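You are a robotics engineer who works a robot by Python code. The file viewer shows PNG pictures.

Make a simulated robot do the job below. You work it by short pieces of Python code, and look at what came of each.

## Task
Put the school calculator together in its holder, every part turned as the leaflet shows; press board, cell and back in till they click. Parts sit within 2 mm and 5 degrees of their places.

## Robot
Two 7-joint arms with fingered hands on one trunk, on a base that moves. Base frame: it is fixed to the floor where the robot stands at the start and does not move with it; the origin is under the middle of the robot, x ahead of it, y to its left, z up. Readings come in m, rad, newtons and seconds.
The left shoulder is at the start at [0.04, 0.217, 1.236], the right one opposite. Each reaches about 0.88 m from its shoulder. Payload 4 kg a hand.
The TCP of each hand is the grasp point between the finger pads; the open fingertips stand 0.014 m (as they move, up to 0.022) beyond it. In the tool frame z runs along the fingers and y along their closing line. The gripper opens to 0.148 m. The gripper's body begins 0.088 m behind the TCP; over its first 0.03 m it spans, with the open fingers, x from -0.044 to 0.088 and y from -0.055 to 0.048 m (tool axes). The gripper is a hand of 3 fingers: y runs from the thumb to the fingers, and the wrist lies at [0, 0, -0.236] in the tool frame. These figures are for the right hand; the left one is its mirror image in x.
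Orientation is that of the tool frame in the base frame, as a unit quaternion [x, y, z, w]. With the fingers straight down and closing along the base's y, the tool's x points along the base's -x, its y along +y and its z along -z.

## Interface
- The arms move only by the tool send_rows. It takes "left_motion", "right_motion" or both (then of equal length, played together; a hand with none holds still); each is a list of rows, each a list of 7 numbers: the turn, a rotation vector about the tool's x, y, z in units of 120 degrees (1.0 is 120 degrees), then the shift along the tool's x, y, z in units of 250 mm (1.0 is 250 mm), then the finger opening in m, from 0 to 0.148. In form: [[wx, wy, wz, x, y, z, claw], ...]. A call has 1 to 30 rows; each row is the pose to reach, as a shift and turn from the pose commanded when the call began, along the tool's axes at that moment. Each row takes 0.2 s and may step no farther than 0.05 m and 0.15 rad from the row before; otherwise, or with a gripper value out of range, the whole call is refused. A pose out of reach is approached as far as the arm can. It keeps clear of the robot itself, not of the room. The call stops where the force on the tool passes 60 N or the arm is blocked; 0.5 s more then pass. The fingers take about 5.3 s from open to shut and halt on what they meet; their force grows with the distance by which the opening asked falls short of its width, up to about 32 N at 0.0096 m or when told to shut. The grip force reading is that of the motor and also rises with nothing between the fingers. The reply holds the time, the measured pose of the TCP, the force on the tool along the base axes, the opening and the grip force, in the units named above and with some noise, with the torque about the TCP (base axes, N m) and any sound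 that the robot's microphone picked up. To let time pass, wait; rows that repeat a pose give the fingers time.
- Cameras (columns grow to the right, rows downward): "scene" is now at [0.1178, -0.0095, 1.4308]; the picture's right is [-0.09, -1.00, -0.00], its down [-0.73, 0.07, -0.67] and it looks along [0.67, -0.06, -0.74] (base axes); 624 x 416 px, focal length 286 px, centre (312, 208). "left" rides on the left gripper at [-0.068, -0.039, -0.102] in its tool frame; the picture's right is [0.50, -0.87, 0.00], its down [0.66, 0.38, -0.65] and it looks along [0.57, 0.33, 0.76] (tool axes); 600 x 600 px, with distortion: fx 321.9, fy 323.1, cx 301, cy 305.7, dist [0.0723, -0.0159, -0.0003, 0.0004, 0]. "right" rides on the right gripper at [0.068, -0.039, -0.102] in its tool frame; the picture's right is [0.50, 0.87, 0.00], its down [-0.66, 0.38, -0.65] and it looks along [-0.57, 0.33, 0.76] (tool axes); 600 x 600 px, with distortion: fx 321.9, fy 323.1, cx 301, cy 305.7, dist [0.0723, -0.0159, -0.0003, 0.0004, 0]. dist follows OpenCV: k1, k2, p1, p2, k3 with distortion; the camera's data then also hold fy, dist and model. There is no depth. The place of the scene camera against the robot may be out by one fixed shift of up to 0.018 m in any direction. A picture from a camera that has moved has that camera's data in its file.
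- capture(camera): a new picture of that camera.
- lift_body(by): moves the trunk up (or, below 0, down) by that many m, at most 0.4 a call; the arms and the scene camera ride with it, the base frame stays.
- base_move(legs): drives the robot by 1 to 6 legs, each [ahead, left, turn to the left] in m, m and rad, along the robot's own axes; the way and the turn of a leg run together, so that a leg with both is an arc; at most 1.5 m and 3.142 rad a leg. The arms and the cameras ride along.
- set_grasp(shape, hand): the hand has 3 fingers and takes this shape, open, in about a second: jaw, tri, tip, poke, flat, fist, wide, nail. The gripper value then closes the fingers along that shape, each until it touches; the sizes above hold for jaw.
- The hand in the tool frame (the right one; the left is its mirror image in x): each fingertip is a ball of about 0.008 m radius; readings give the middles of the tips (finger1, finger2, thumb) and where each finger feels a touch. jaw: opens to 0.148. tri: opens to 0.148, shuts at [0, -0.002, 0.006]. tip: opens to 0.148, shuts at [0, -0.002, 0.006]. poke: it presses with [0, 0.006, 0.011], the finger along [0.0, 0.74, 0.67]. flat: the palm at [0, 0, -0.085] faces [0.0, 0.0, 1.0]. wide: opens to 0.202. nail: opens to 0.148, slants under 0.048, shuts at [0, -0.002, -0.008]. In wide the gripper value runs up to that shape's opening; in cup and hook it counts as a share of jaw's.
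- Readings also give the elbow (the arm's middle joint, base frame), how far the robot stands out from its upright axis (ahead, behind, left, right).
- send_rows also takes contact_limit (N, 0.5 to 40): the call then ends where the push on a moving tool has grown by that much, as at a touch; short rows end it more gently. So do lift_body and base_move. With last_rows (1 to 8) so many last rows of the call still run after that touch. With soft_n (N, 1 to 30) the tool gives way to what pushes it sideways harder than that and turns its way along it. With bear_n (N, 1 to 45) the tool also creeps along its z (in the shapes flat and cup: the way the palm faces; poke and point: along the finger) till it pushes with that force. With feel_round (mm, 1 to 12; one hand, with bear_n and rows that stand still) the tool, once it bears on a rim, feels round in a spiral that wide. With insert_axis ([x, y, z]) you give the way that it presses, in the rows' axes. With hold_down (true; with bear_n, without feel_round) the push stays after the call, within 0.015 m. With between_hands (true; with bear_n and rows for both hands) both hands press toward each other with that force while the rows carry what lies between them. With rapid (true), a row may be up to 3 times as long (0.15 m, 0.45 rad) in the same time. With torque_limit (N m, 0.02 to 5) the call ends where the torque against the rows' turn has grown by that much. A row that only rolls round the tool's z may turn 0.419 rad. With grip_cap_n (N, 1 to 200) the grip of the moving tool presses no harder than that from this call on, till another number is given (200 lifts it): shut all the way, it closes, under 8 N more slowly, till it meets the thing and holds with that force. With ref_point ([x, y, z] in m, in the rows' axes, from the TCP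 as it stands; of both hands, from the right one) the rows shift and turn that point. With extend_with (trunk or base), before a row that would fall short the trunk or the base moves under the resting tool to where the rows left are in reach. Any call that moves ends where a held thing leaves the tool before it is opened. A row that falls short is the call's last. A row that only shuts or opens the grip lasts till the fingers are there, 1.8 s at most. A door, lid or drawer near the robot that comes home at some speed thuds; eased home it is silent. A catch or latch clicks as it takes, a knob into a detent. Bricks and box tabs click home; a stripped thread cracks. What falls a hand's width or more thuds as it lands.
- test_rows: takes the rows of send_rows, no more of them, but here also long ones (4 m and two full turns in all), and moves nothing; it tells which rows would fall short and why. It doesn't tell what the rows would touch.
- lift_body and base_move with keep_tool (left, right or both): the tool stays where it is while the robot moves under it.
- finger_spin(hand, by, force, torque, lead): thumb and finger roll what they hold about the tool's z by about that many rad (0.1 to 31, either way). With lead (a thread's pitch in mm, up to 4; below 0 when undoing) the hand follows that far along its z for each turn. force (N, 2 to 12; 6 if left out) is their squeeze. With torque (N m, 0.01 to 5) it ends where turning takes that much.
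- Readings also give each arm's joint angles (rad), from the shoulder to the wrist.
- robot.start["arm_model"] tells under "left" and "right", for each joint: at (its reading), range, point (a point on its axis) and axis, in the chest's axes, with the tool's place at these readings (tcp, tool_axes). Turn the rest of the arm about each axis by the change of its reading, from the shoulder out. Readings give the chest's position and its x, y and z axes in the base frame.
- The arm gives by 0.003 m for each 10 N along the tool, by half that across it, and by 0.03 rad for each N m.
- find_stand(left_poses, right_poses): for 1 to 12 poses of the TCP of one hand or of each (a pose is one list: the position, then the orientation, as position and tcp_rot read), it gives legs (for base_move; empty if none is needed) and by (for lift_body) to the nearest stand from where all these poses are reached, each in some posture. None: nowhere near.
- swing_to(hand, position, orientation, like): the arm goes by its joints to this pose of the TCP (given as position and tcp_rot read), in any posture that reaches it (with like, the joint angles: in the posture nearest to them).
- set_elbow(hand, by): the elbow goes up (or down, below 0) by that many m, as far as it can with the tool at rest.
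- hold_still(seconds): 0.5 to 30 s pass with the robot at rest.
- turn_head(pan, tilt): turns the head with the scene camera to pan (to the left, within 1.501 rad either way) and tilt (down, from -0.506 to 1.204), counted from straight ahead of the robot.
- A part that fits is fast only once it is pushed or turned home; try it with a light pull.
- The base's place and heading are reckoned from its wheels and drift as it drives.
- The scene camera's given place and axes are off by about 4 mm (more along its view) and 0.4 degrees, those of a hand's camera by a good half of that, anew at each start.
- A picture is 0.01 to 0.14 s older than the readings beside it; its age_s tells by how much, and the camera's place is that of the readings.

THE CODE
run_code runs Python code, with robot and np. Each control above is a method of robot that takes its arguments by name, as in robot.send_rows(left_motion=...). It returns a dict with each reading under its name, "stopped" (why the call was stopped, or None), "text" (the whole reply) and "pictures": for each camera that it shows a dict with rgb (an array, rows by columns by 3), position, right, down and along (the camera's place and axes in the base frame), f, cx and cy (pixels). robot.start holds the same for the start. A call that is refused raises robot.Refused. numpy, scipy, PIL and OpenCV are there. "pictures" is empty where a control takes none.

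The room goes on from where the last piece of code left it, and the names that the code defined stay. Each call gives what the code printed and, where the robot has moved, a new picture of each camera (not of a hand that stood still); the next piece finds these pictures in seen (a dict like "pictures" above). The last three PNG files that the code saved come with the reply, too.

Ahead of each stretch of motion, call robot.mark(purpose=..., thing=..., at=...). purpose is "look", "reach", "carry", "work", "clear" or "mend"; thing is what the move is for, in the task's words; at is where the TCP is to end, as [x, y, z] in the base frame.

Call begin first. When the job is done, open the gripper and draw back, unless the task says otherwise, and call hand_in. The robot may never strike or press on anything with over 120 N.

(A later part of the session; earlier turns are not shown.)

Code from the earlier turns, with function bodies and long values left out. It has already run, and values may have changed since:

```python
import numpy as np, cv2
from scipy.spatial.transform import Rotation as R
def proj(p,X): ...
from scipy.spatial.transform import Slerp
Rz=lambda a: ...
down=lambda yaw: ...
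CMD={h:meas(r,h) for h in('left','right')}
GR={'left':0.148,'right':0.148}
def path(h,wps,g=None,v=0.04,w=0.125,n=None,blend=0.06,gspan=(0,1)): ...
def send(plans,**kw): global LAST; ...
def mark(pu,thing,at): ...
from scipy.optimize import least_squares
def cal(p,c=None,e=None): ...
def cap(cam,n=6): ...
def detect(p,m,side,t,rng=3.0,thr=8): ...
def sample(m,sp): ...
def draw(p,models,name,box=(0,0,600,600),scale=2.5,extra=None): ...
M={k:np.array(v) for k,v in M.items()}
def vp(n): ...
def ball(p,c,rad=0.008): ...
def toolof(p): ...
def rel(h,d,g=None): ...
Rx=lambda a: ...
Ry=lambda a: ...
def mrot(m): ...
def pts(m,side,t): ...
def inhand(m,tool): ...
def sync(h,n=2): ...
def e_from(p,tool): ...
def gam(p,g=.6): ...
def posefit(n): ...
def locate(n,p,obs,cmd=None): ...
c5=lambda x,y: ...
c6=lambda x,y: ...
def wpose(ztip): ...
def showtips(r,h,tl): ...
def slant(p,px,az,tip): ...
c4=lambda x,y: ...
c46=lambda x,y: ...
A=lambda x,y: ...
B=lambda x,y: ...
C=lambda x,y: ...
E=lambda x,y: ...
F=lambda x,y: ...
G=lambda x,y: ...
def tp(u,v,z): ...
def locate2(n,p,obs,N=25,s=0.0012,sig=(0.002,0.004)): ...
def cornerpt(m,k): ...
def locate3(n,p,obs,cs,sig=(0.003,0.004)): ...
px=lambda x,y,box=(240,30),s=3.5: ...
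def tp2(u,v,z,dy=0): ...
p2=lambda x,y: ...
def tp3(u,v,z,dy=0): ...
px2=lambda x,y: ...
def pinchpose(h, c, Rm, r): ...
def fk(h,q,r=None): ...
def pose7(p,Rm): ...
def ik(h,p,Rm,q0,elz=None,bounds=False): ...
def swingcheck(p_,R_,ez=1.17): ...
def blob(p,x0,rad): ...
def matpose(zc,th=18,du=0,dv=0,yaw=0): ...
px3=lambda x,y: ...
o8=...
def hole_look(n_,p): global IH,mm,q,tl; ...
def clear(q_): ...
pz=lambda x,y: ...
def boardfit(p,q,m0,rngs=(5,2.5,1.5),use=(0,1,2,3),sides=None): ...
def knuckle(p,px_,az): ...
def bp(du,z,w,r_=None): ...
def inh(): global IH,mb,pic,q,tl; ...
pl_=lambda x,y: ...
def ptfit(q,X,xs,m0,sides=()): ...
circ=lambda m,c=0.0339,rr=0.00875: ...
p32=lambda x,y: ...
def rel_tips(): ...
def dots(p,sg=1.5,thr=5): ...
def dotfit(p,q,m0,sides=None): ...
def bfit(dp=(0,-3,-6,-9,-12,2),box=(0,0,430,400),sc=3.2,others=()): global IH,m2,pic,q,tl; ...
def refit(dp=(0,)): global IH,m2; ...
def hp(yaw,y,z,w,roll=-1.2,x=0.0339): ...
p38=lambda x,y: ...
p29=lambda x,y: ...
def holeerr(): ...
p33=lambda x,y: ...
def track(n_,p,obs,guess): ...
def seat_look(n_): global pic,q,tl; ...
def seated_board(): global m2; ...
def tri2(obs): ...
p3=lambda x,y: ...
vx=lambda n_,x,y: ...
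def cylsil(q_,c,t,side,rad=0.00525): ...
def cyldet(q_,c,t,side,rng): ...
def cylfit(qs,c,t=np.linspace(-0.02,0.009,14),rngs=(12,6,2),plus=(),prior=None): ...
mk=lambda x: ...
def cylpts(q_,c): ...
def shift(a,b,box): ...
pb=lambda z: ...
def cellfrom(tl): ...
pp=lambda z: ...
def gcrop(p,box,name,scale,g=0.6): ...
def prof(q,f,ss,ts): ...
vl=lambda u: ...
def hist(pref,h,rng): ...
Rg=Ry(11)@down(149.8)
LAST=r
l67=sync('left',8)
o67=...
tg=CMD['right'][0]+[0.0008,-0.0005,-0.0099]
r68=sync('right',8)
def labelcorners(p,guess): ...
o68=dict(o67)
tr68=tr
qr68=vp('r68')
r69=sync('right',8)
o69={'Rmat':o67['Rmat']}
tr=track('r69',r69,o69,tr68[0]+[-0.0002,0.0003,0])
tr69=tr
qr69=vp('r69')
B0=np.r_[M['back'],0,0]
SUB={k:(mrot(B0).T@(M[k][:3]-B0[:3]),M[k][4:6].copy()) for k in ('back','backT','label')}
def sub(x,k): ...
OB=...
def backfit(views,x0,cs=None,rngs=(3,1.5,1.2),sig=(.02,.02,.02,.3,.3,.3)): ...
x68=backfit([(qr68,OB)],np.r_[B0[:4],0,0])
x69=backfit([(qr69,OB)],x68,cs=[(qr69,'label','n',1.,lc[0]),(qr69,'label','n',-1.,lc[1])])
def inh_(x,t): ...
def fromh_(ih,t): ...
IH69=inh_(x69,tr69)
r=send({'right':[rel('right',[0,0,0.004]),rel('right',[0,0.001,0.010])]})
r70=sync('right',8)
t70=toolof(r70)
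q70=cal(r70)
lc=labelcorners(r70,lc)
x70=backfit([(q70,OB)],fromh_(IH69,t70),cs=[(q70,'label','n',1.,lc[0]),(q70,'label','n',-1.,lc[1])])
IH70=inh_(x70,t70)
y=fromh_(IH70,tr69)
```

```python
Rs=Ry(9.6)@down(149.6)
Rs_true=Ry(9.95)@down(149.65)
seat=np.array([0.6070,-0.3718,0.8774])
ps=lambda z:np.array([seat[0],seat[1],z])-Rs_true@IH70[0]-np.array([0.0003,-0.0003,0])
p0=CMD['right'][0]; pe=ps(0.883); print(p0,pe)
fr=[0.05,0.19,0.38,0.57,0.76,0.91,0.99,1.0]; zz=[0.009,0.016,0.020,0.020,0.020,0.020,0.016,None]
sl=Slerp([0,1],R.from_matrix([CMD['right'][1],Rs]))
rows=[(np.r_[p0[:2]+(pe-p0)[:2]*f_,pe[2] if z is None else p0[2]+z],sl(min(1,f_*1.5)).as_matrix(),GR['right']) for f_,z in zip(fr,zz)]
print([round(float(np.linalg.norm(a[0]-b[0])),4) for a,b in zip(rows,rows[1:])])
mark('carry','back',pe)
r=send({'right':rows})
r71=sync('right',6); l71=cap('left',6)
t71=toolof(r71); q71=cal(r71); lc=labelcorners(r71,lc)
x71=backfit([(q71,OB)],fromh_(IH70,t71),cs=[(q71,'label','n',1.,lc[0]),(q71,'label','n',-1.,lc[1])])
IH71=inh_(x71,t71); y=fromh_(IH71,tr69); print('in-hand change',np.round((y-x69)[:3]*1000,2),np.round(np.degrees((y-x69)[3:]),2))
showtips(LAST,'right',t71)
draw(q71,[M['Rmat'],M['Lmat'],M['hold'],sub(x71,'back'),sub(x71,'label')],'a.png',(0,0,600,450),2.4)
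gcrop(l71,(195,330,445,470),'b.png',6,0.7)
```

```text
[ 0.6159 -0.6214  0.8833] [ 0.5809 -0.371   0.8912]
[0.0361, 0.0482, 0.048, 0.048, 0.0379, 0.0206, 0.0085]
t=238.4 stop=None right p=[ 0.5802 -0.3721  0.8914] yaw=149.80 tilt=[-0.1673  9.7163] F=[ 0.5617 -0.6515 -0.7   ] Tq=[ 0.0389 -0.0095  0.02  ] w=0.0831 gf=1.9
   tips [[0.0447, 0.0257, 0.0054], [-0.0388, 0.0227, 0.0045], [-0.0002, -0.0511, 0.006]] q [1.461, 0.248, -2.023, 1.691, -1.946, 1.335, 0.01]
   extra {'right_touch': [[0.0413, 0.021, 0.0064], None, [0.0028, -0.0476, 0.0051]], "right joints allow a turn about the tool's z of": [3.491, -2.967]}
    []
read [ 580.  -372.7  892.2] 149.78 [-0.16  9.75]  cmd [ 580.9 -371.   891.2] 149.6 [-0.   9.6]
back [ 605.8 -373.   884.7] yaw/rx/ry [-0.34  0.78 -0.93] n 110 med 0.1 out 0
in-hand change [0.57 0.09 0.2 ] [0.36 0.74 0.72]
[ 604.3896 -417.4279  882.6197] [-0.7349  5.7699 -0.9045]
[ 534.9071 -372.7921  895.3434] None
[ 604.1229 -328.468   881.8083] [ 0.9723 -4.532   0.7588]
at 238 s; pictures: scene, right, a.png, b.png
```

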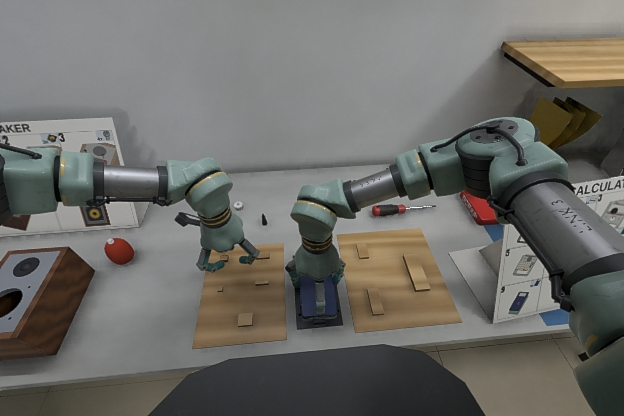

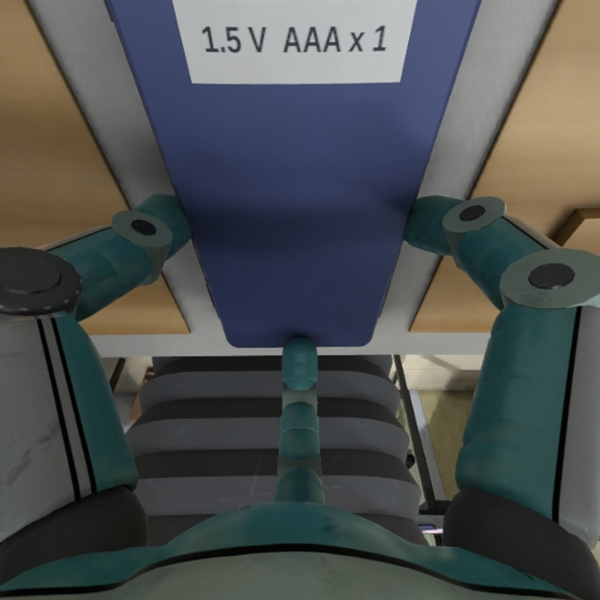

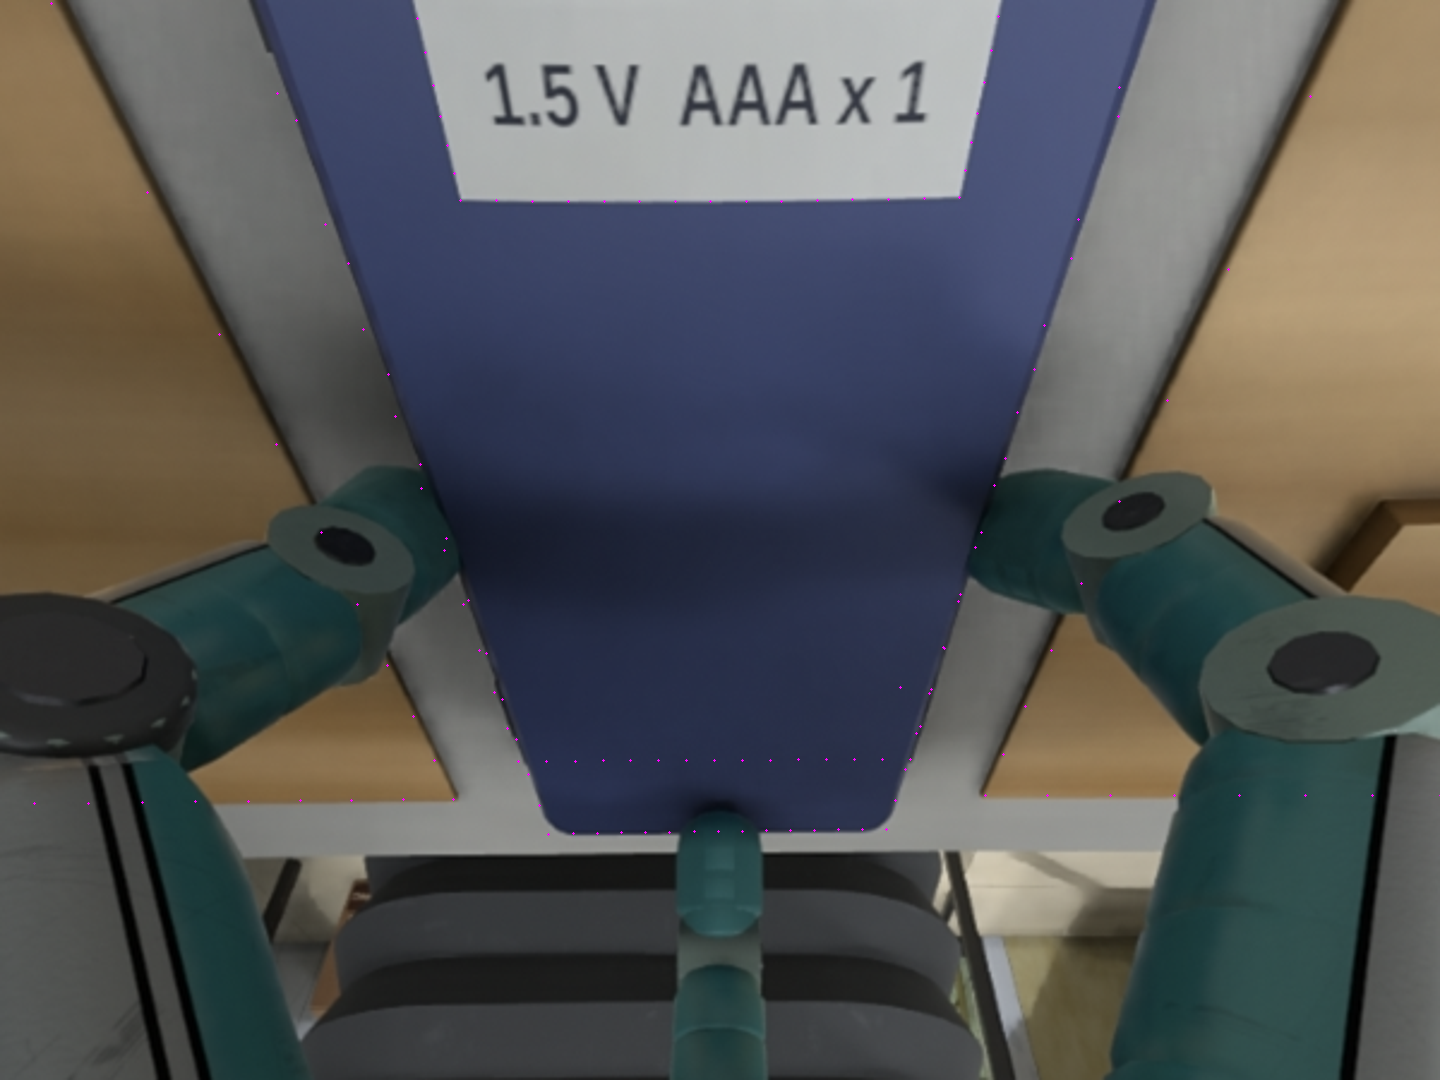

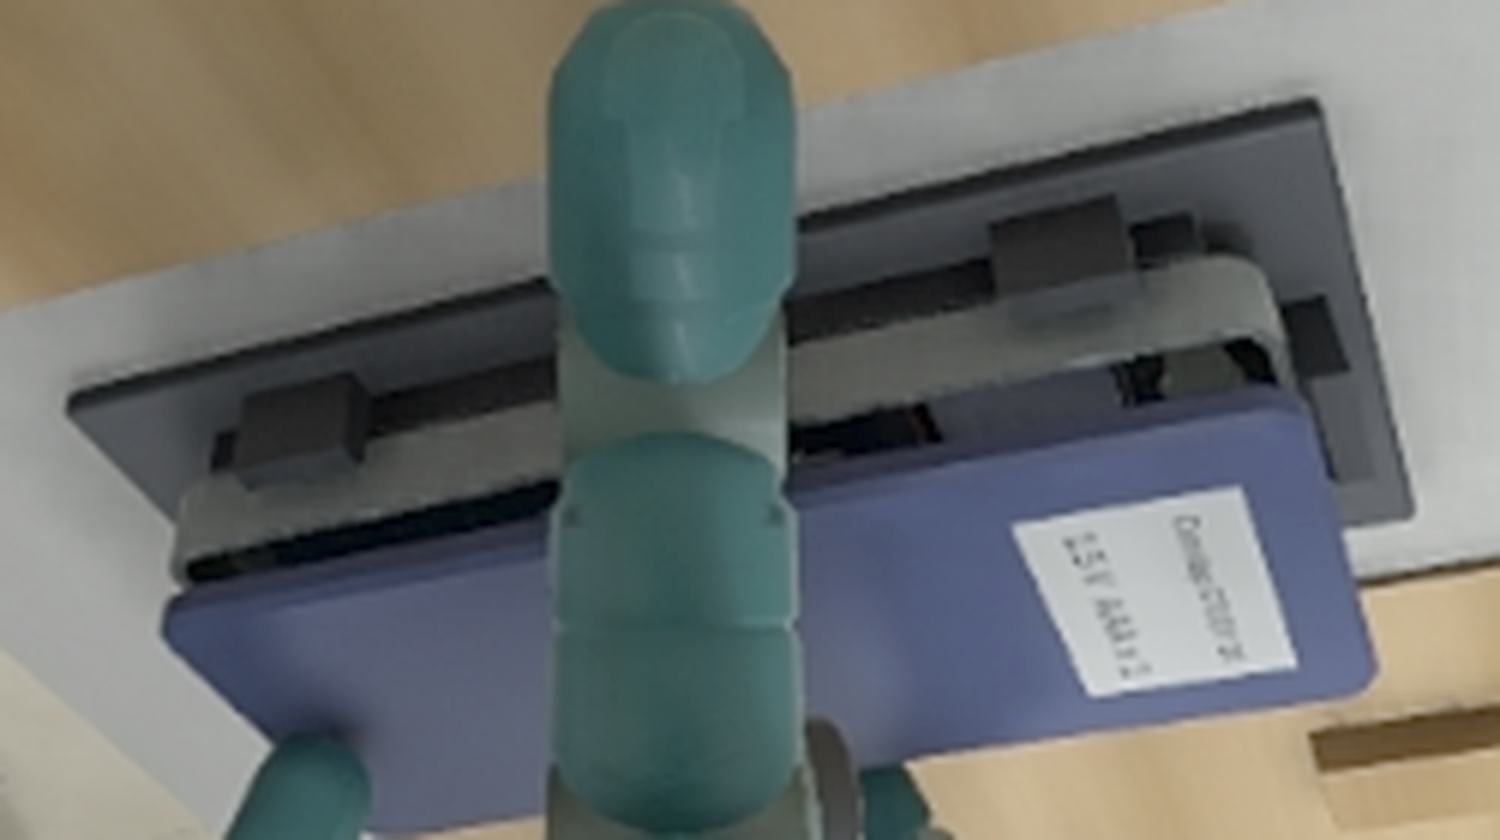

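```python
print(o8)
o71={'Lmat':[('r',0.1,0.5),('r',-0.95,-0.5),('n',-0.95,0.1)],'Rmat':[('l',0.1,0.45),('l',-0.95,-0.45),('n',0.2,0.95)]}
tr=locate3('r71',r71,o71,[('Lmat','nr',px(457,799,(0,0),2.4)),('Rmat','nl',px(983,796,(0,0),2.4))],sig=(0.002,0.002)); tr71=tr
qr71=vp('r71')
x71=backfit([(qr71,OB)],fromh_(IH71,tr71))
ol={'Lmat':[('r',0.15,0.95),('r',-0.95,-0.2),('f',0.0,0.9),('n',-0.95,-0.3),('l',-0.3,0.3)],'hold':[('f',-0.9,0.9),('n',0.1,0.9)],'dispS':['f','r'],'rimi':[('l',0.3,0.85),('l',-0.85,-0.3),('r',0.1,0.85),('n',-0.7,0.7)],'boardS':[('n',-0.9,0.9)]}
tl=locate3('l67',l67,ol,[('Lmat','nr',px(254,477,(100,250),3.5)),('Lmat','fr',px(1308,209,(100,250),3.5)),('dispS','fr',px(1021,612,(100,250),3.5))],sig=(0.002,0.003))
ql67=vp('l67')
def same(q,p): z=dict(q); z['rgb']=p['rgb']; z['rgbf']=p.get('rgbf',p['rgb'].astype(np.float32)); return z
print(shift(l67,l71,(340,45,405,135)),shift(l67,l71,(395,335,425,360)),shift(l67,l71,(195,385,225,405)))
ol2={'Lmat':ol['Lmat'],'hold':ol['hold']}
tl71=track('l71',l71,ol2,tl[0]); ql71=vp('l71')
OL={'label':['n','f','l','r'],'backT':[('r',0.35,0.85),('n',-0.3,0.7)]}
xl=backfit([(ql71,OL)],x71,sig=(.02,.0002,.02,.002,.002,.002))
xb=backfit([(ql71,OL),(qr71,OB)],x71)
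draw(ql71,[M['rimo'],sub(x71,'backB'),sub(x71,'backT'),sub(x71,'label')],'b.png',(195,330,445,470),6)
draw(qr71,[M['Rmat'],M['Lmat'],M['hold']],'a.png',(0,0,600,450),2.4)
showtips(LAST,'right',tr71)
```

```text
{'dispS': [('n', -0.9, 0.9)], 'rimi': [('l', 0.0, 0.33), ('r', 0.0, 0.33)], 'rimo': [('l', 0.0, 0.33), ('r', 0.0, 0.33)], 'padS': [('c', -0.6, 0.6)], 'Lmat': [('r', -0.45, 0.1)], 'Rmat': [('l', -0.45, 0.05), ('n', 0.7, 0.97)]}
corner res [-0.2  0.1  0.2 -0.1]
r71 inliers 53 / 84 [-0.1 -0.8 -2.6  0.7  0.4 -0.3]
true tool [ 582.5 -372.6  893.1] 149.81 [-0.16  9.71]
back [ 608.4 -372.9  885.7] yaw/rx/ry [-0.31  0.78 -0.97] n 110 med 0.09 out 0
corner res [-0.6  0.2 -0.1  1.   0.8 -1.4]
l67 inliers 143 / 196 [-0.4  1.3  0.1  1.8  0.7 -0.2]
true tool [ 661.2 -181.4  926. ] 99.43 [ 0.21 -0.15]
(array([1.26, 4.21]), 0.963) (array([0.42, 1.59]), 0.995) (array([0.6 , 0.87]), 0.986)
l71 inliers 87
true tool [ 661.3 -180.   925.6] 99.41 [ 0.16 -0.05]
back [ 606.9 -372.9  884.3] yaw/rx/ry [-0.29  0.67 -0.81] n 81 med 0.11 out 0
back [ 608.4 -372.9  885.7] yaw/rx/ry [-0.3   0.84 -0.97] n 126 med 0.11 out 3
[ 606.9592 -417.3273  883.5982] [-0.7374  5.7695 -0.9051]
[ 537.4437 -372.7288  896.2716] None
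[ 606.6452 -328.3675  882.7858] [ 0.9742 -4.5314  0.7596]
at 238 s; pictures: b.png, a.png
```

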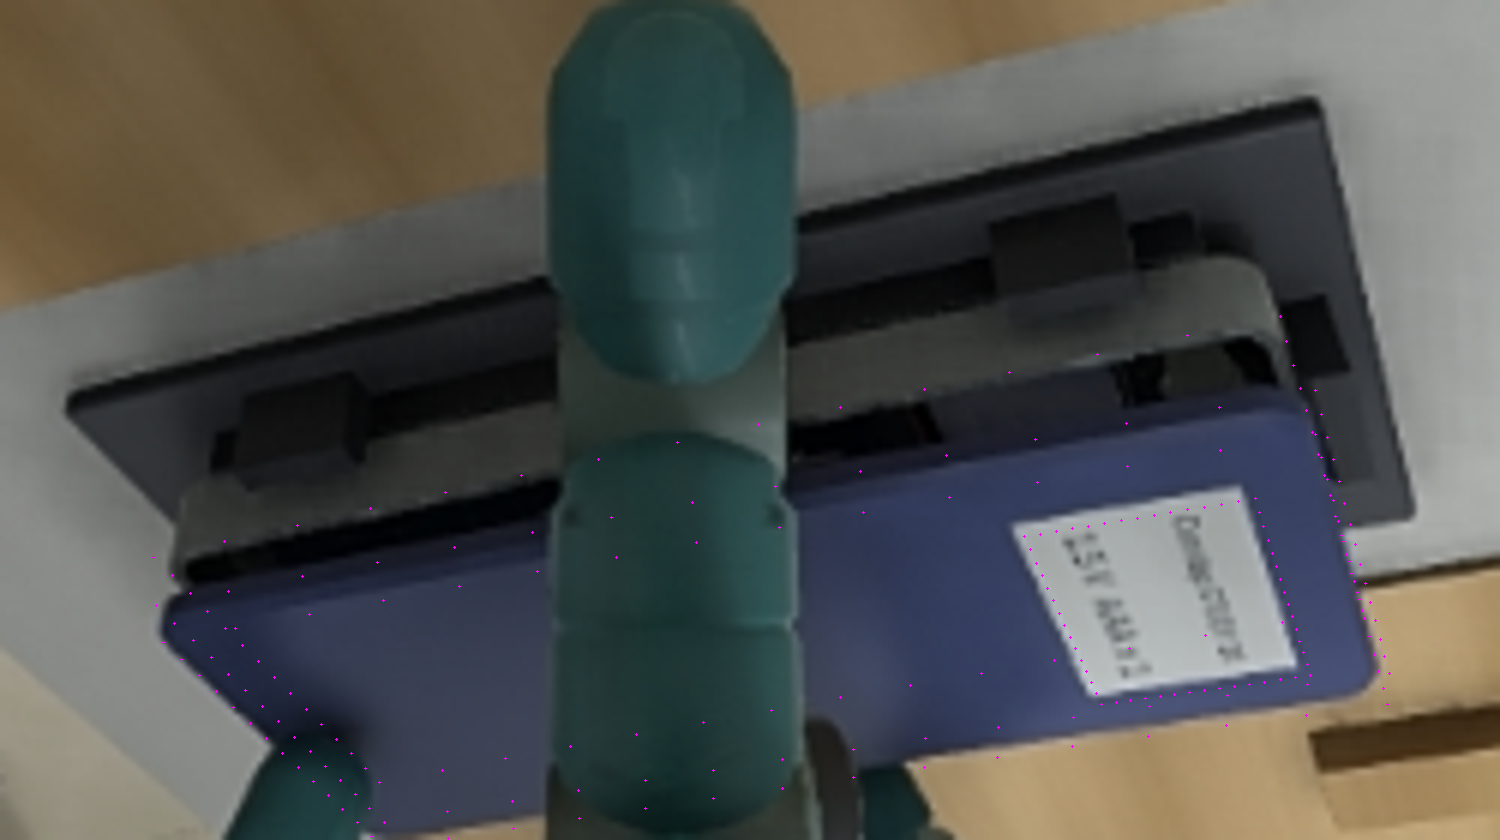

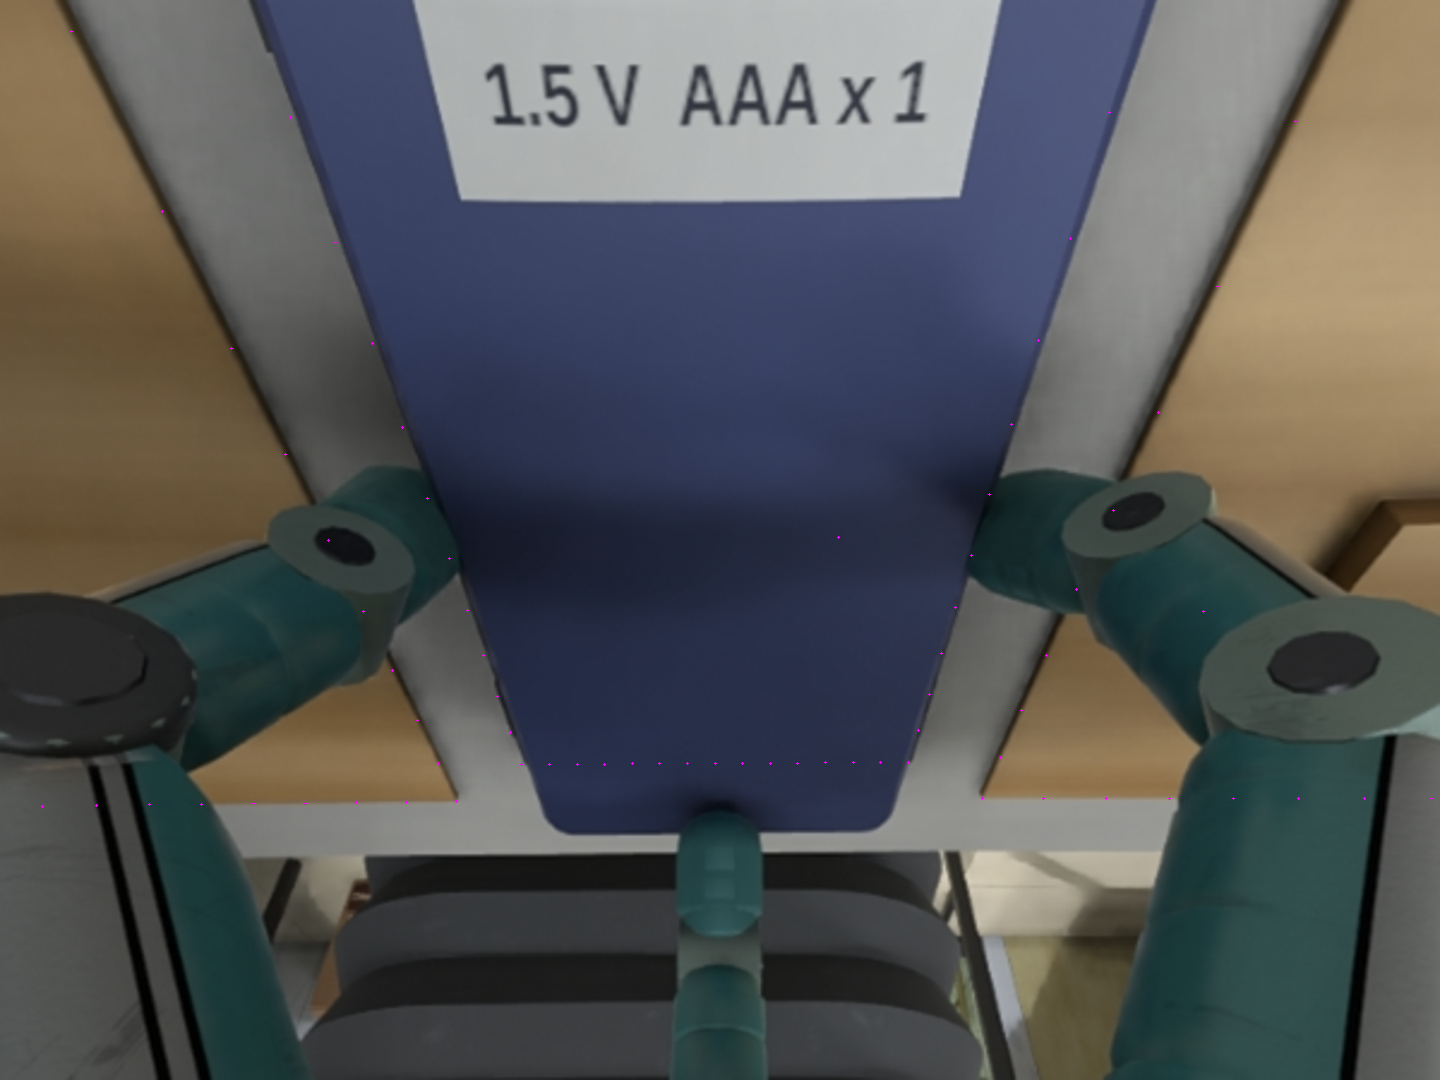

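```python
cb_now=np.array([0.6069,-0.3729,0.8845])
p0,R0=CMD['right']; arm=R0@IH71[0]
R1=Rz(0.3)@Ry(0.8)@Rx(-0.7)@R0
pp_=lambda dz:p0+arm-R1@IH71[0]+np.array([0.0001,0.0012,dz])
rows=[(pp_(-0.002),R1,GR['right']),(pp_(-0.0035),R1,GR['right']),(pp_(-0.0058),R1,GR['right'])]
mark('carry','back',rows[-1][0])
r=send({'right':rows})
r72=sync('right',4); l72=cap('left',4)
t72=toolof(r72); q72=cal(r72); lc=labelcorners(r72,lc)
x72=backfit([(q72,OB)],fromh_(IH71,t72),cs=[(q72,'label','n',1.,lc[0]),(q72,'label','n',-1.,lc[1])])
IH72=inh_(x72,t72); y=fromh_(IH72,tr69); print('in-hand change',np.round((y-x69)[:3]*1000,2),np.round(np.degrees((y-x69)[3:]),2))
showtips(LAST,'right',t72)
draw(q72,[M['Rmat'],M['Lmat'],M['hold'],sub(x72,'label')],'a.png',(0,0,600,450),2.4)
gcrop(l72,(195,330,445,470),'b.png',6,0.7)
```

```text
t=240.5 stop=None right p=[ 0.5807 -0.3711  0.8862] yaw=149.56 tilt=[-0.6555 10.2983] F=[-0.142  -0.5829  1.    ] Tq=[-0.0218 -0.005  -0.02  ] w=0.0848 gf=4.1
   tips [[0.0439, 0.0275, 0.0059], [-0.0409, 0.0236, 0.0062], [0.0001, -0.0514, 0.0058]] q [1.449, 0.232, -2.028, 1.663, -1.937, 1.339, -0.005]
   extra {'right_touch': [[0.0404, 0.0219, 0.0075], [-0.0443, 0.0201, 0.0154], [0.0031, -0.0462, 0.006]], "right joints allow a turn about the tool's z of": [3.491, -2.967]}
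    []
read [ 579.7 -369.8  884.7] 149.69 [-0.54 10.27]  cmd [ 581.1 -369.8  885.8] 149.85 [-0.75 10.4 ]
back [ 605.1 -370.9  877.2] yaw/rx/ry [-0.33  0.13 -0.71] n 126 med 0.08 out 0
in-hand change [ 0.17 -0.55  0.33] [0.43 0.49 0.42]
[ 602.3247 -415.8042  875.0758] [-0.4832  6.5857 -1.6015]
[ 532.1309 -369.5877  887.0428] [-2.7939  4.6517 -8.8885]
[ 604.2373 -325.589   873.9687] [-0.0642 -6.0048 -0.1342]
at 241 s; pictures: scene, right, a.png, b.png
```

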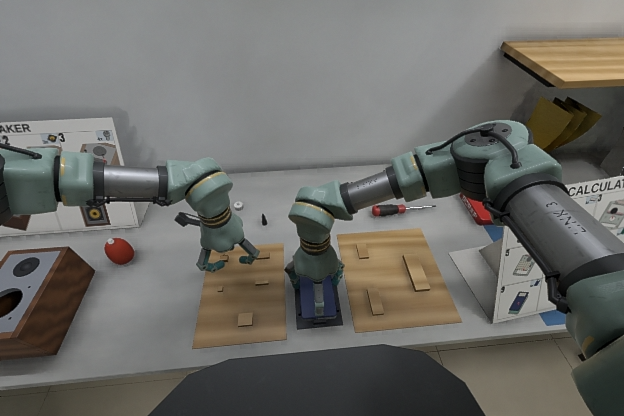

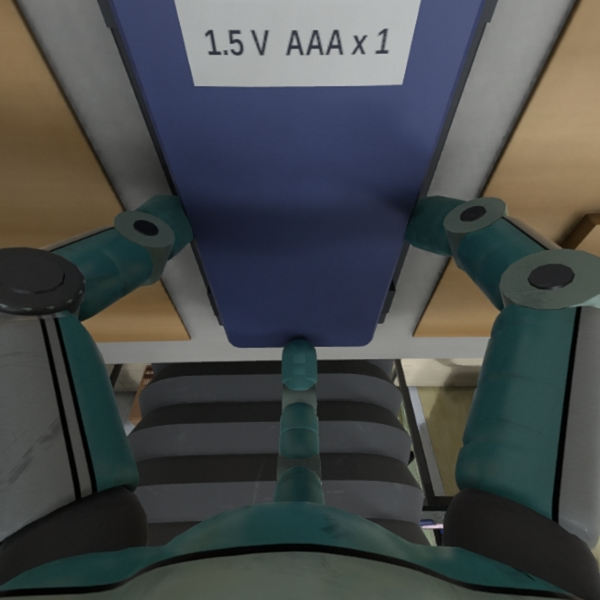

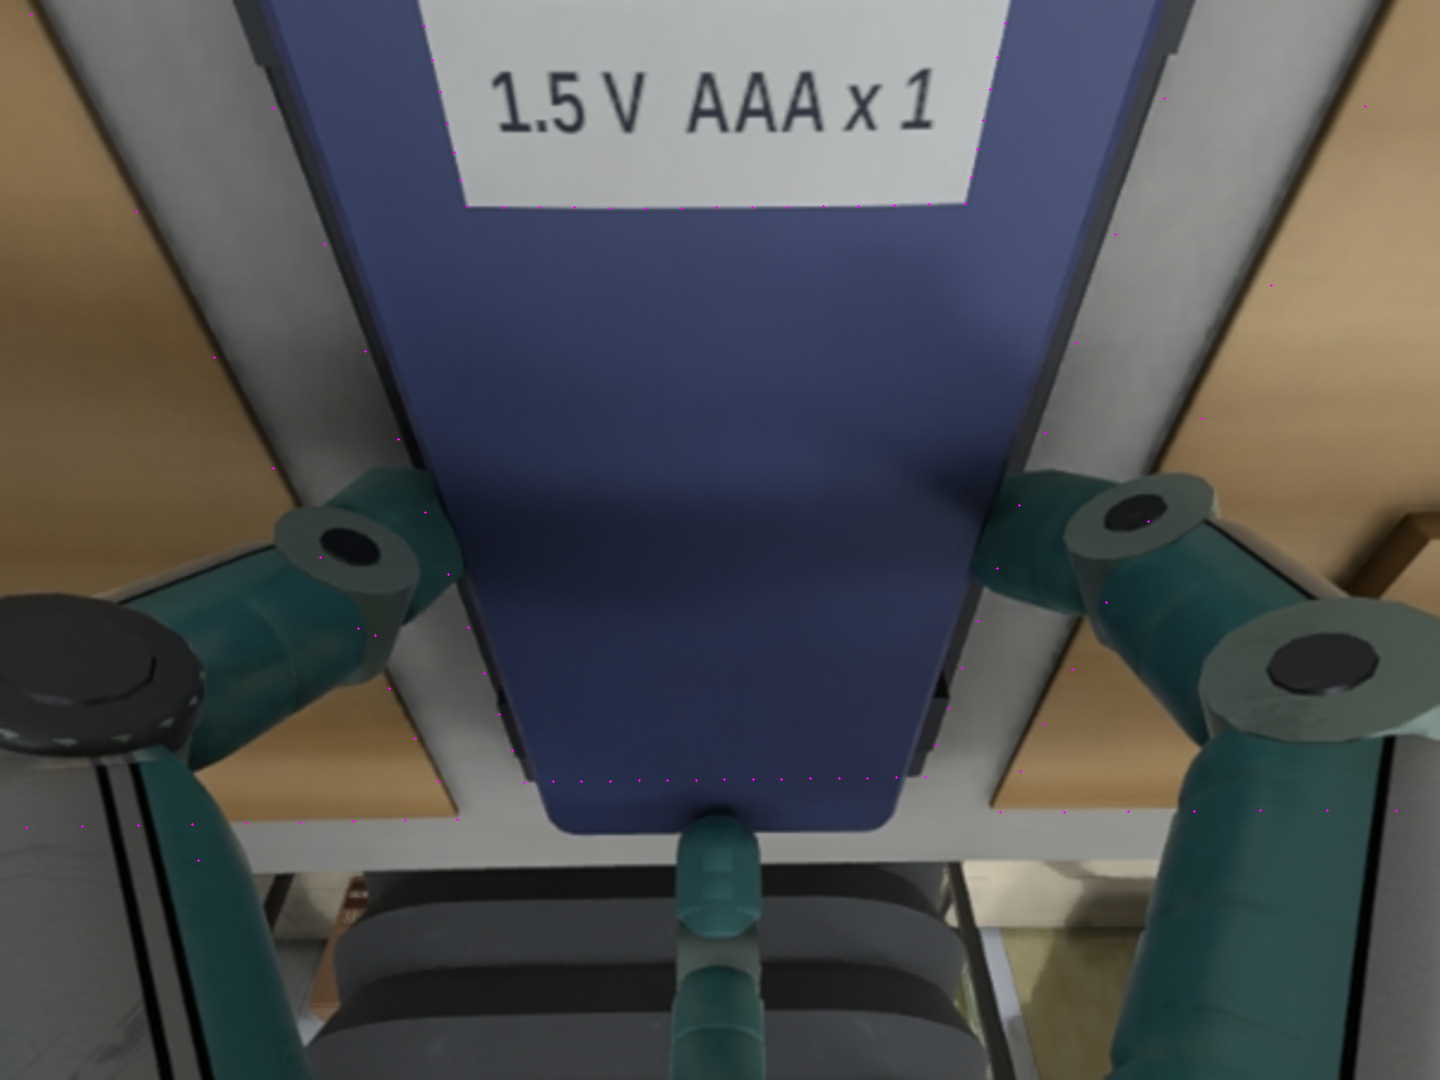

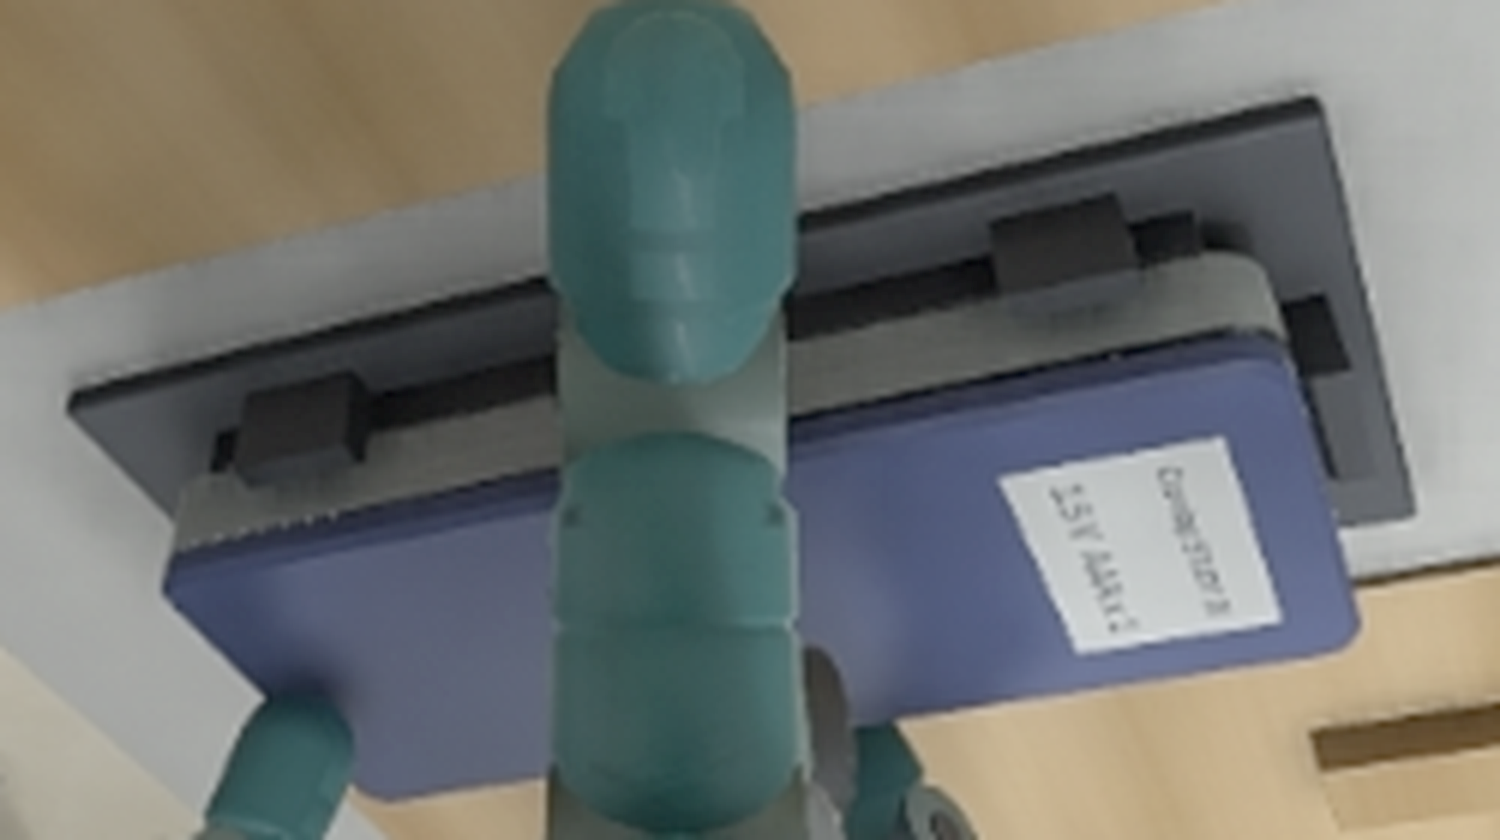

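```python
o72=dict(o71); o72['hold']=[('l',0.1,0.45),('r',0.1,0.45),('l',-0.55,-0.25),('r',-0.55,-0.25)]
tr=locate3('r72',r72,o72,[('Lmat','nr',px(458,816,(0,0),2.4)),('Rmat','nl',px(992,807,(0,0),2.4))],sig=(0.002,0.002)); tr72=tr
qr72=vp('r72')
x72=backfit([(qr72,OB)],fromh_(IH72,tr72))
tl72=track('l72',l72,ol2,tl71[0]); ql72=vp('l72')
labL=[('n',1.,(999,476)),('n',-1.,(1078,656)),('f',1.,(1224,436)),('f',-1.,(1282,623))]
xl=backfit([(ql72,OL)],x72+[-0.0015,0,-0.0013,0,0,0],sig=(.02,.0002,.02,.002,.002,.002))
draw(ql72,[M['rimo'],sub(xl,'backT'),sub(xl,'label')],'b.png',(195,330,445,470),6)
draw(qr72,[M['Rmat'],M['Lmat'],M['hold']],'a.png',(0,0,600,450),2.4)
showtips(LAST,'right',tr72)
```

```text
corner res [-0.3 -0.3  0.4  0.4]
r72 inliers 59 / 140 [ 0.5 -0.1 -5.1 -1.1  0.9  1.1]
true tool [ 583.6 -370.4  888. ] 149.69 [-0.62 10.33]
back [ 608.9 -371.5  880.4] yaw/rx/ry [-0.33  0.05 -0.65] n 126 med 0.07 out 0
l72 inliers 86
true tool [ 661.1 -180.1  925.7] 99.4 [ 0.18 -0.07]
back [ 606.3 -371.4  878.3] yaw/rx/ry [-0.31  0.04 -0.6 ] n 81 med 0.1 out 0
[ 606.2082 -416.4127  878.3463] [-0.4851  6.5835 -1.6101]
[ 536.0264 -370.1814  890.326 ] [-2.8037  4.6394 -8.8919]
[ 608.1174 -326.1991  877.1126] [-0.0642 -6.005  -0.1259]
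at 241 s; pictures: b.png, a.png
```

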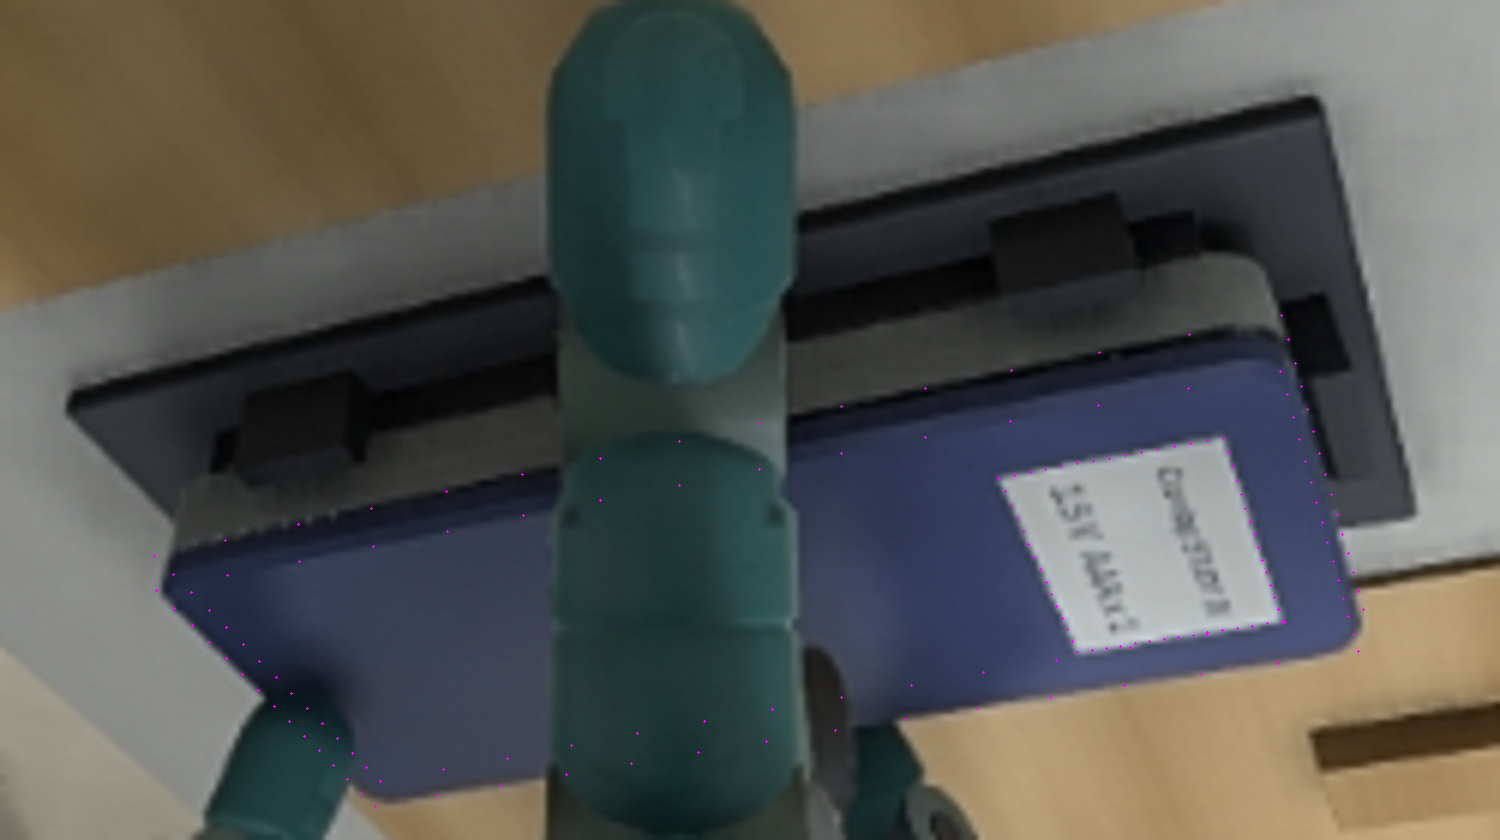

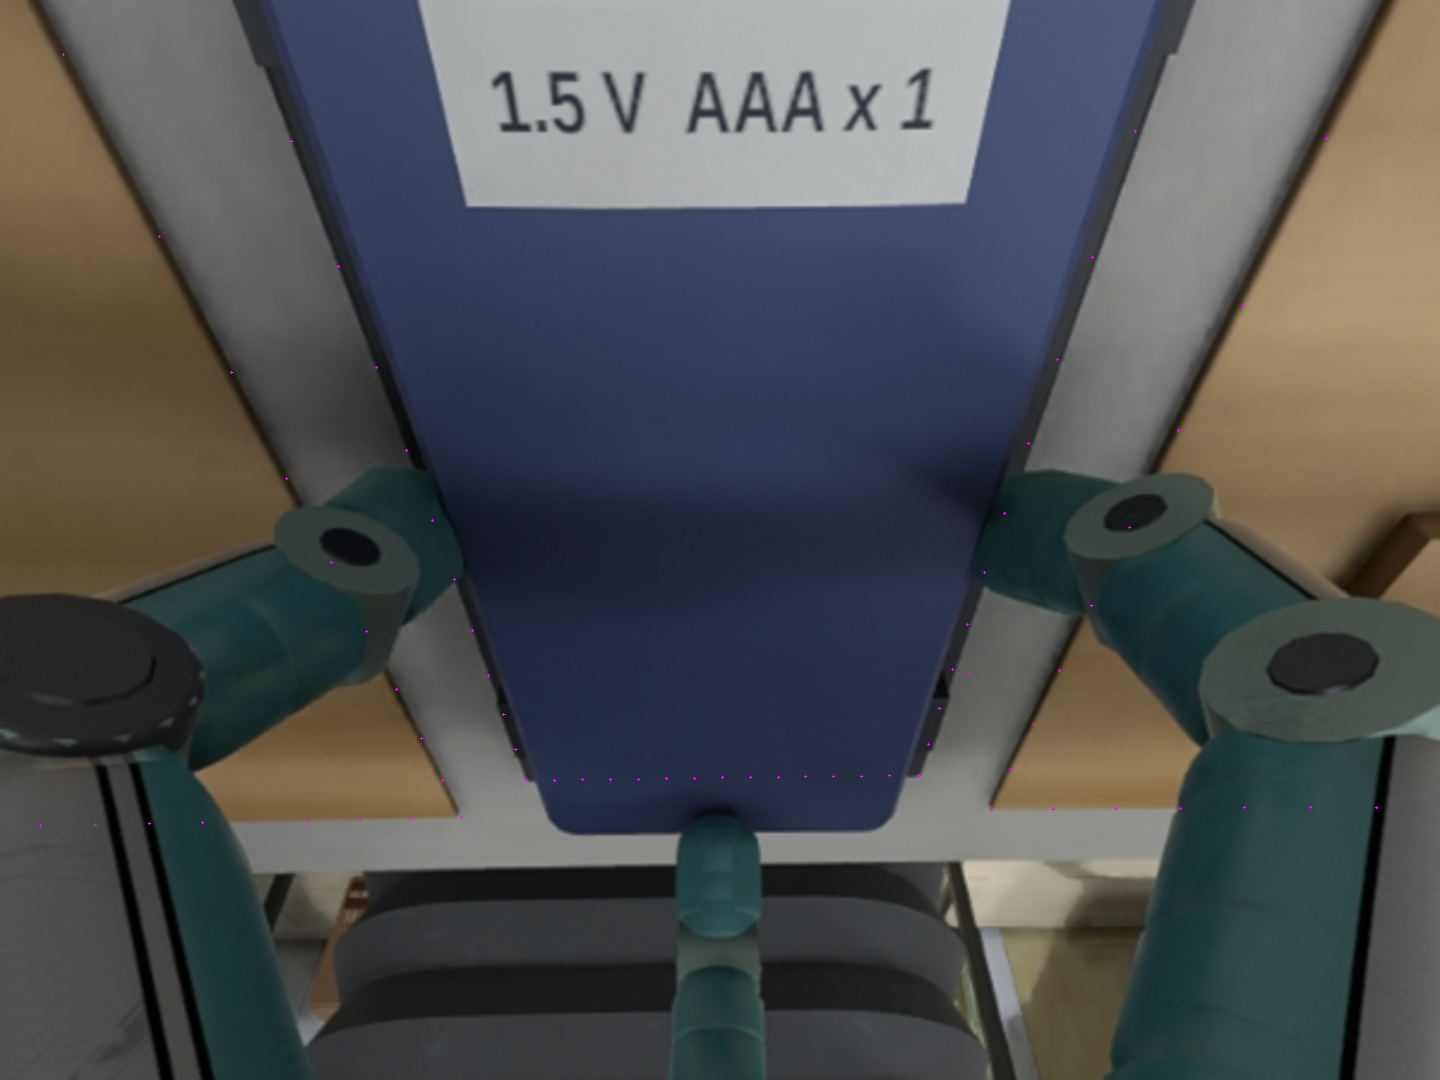

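```python
mark('clear','back',CMD['right'][0]+[-0.0006,-0.0003,0.0005])
r=send({'right':[rel('right',[-0.0003,-0.0002,0],0.089),rel('right',[-0.0006,-0.0003,0.0003],0.094),rel('right',[-0.0006,-0.0003,0.0005],0.100)]})
r73=sync('right',4); l73=cap('left',6)
tl73=track('l73',l73,ol2,tl72[0]); ql73=vp('l73')
t73=toolof(r73); q73=cal(r73); lc=labelcorners(r73,lc)
x73=backfit([(q73,OB)],fromh_(IH72,t73),cs=[(q73,'label','n',1.,lc[0]),(q73,'label','n',-1.,lc[1])]); IH73=inh_(x73,t73)
xl=backfit([(ql73,OL)],xl,sig=(.02,.0002,.02,.005,.005,.01))
draw(q73,[M['Rmat'],M['Lmat'],M['hold'],sub(x73,'label')],'a.png',(0,0,600,450),2.4)
gcrop(l73,(195,330,445,470),'b.png',6,0.7)
```

```text
t=242.2 stop=None right p=[ 0.5803 -0.3712  0.8858] yaw=149.67 tilt=[-0.6658 10.2992] F=[0.872  0.1992 0.4   ] Tq=[-0.0218 -0.005   0.01  ] w=0.0996 gf=0.0
   tips [[0.05, 0.0287, 0.0054], [-0.0494, 0.0303, 0.0059], [-0.0006, -0.0588, 0.0052]] q [1.449, 0.234, -2.028, 1.667, -1.939, 1.337, -0.002]
   extra {"right joints allow a turn about the tool's z of": [3.491, -2.967]}
    []
read [ 580.1 -371.4  885.5] 149.73 [-0.56 10.33]  cmd [ 580.5 -370.1  886.3] 149.85 [-0.75 10.4 ]
l73 inliers 85
true tool [ 661.4 -180.   925.6] 99.4 [ 0.16 -0.06]
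back [ 606.3 -372.1  878.4] yaw/rx/ry [-0.57  0.11 -0.04] n 125 med 0.07 out 0
back [ 606.5 -371.4  878.6] yaw/rx/ry [-0.33  0.02  0.02] n 84 med 0.08 out 0
at 242 s; pictures: scene, right, a.png, b.png
```

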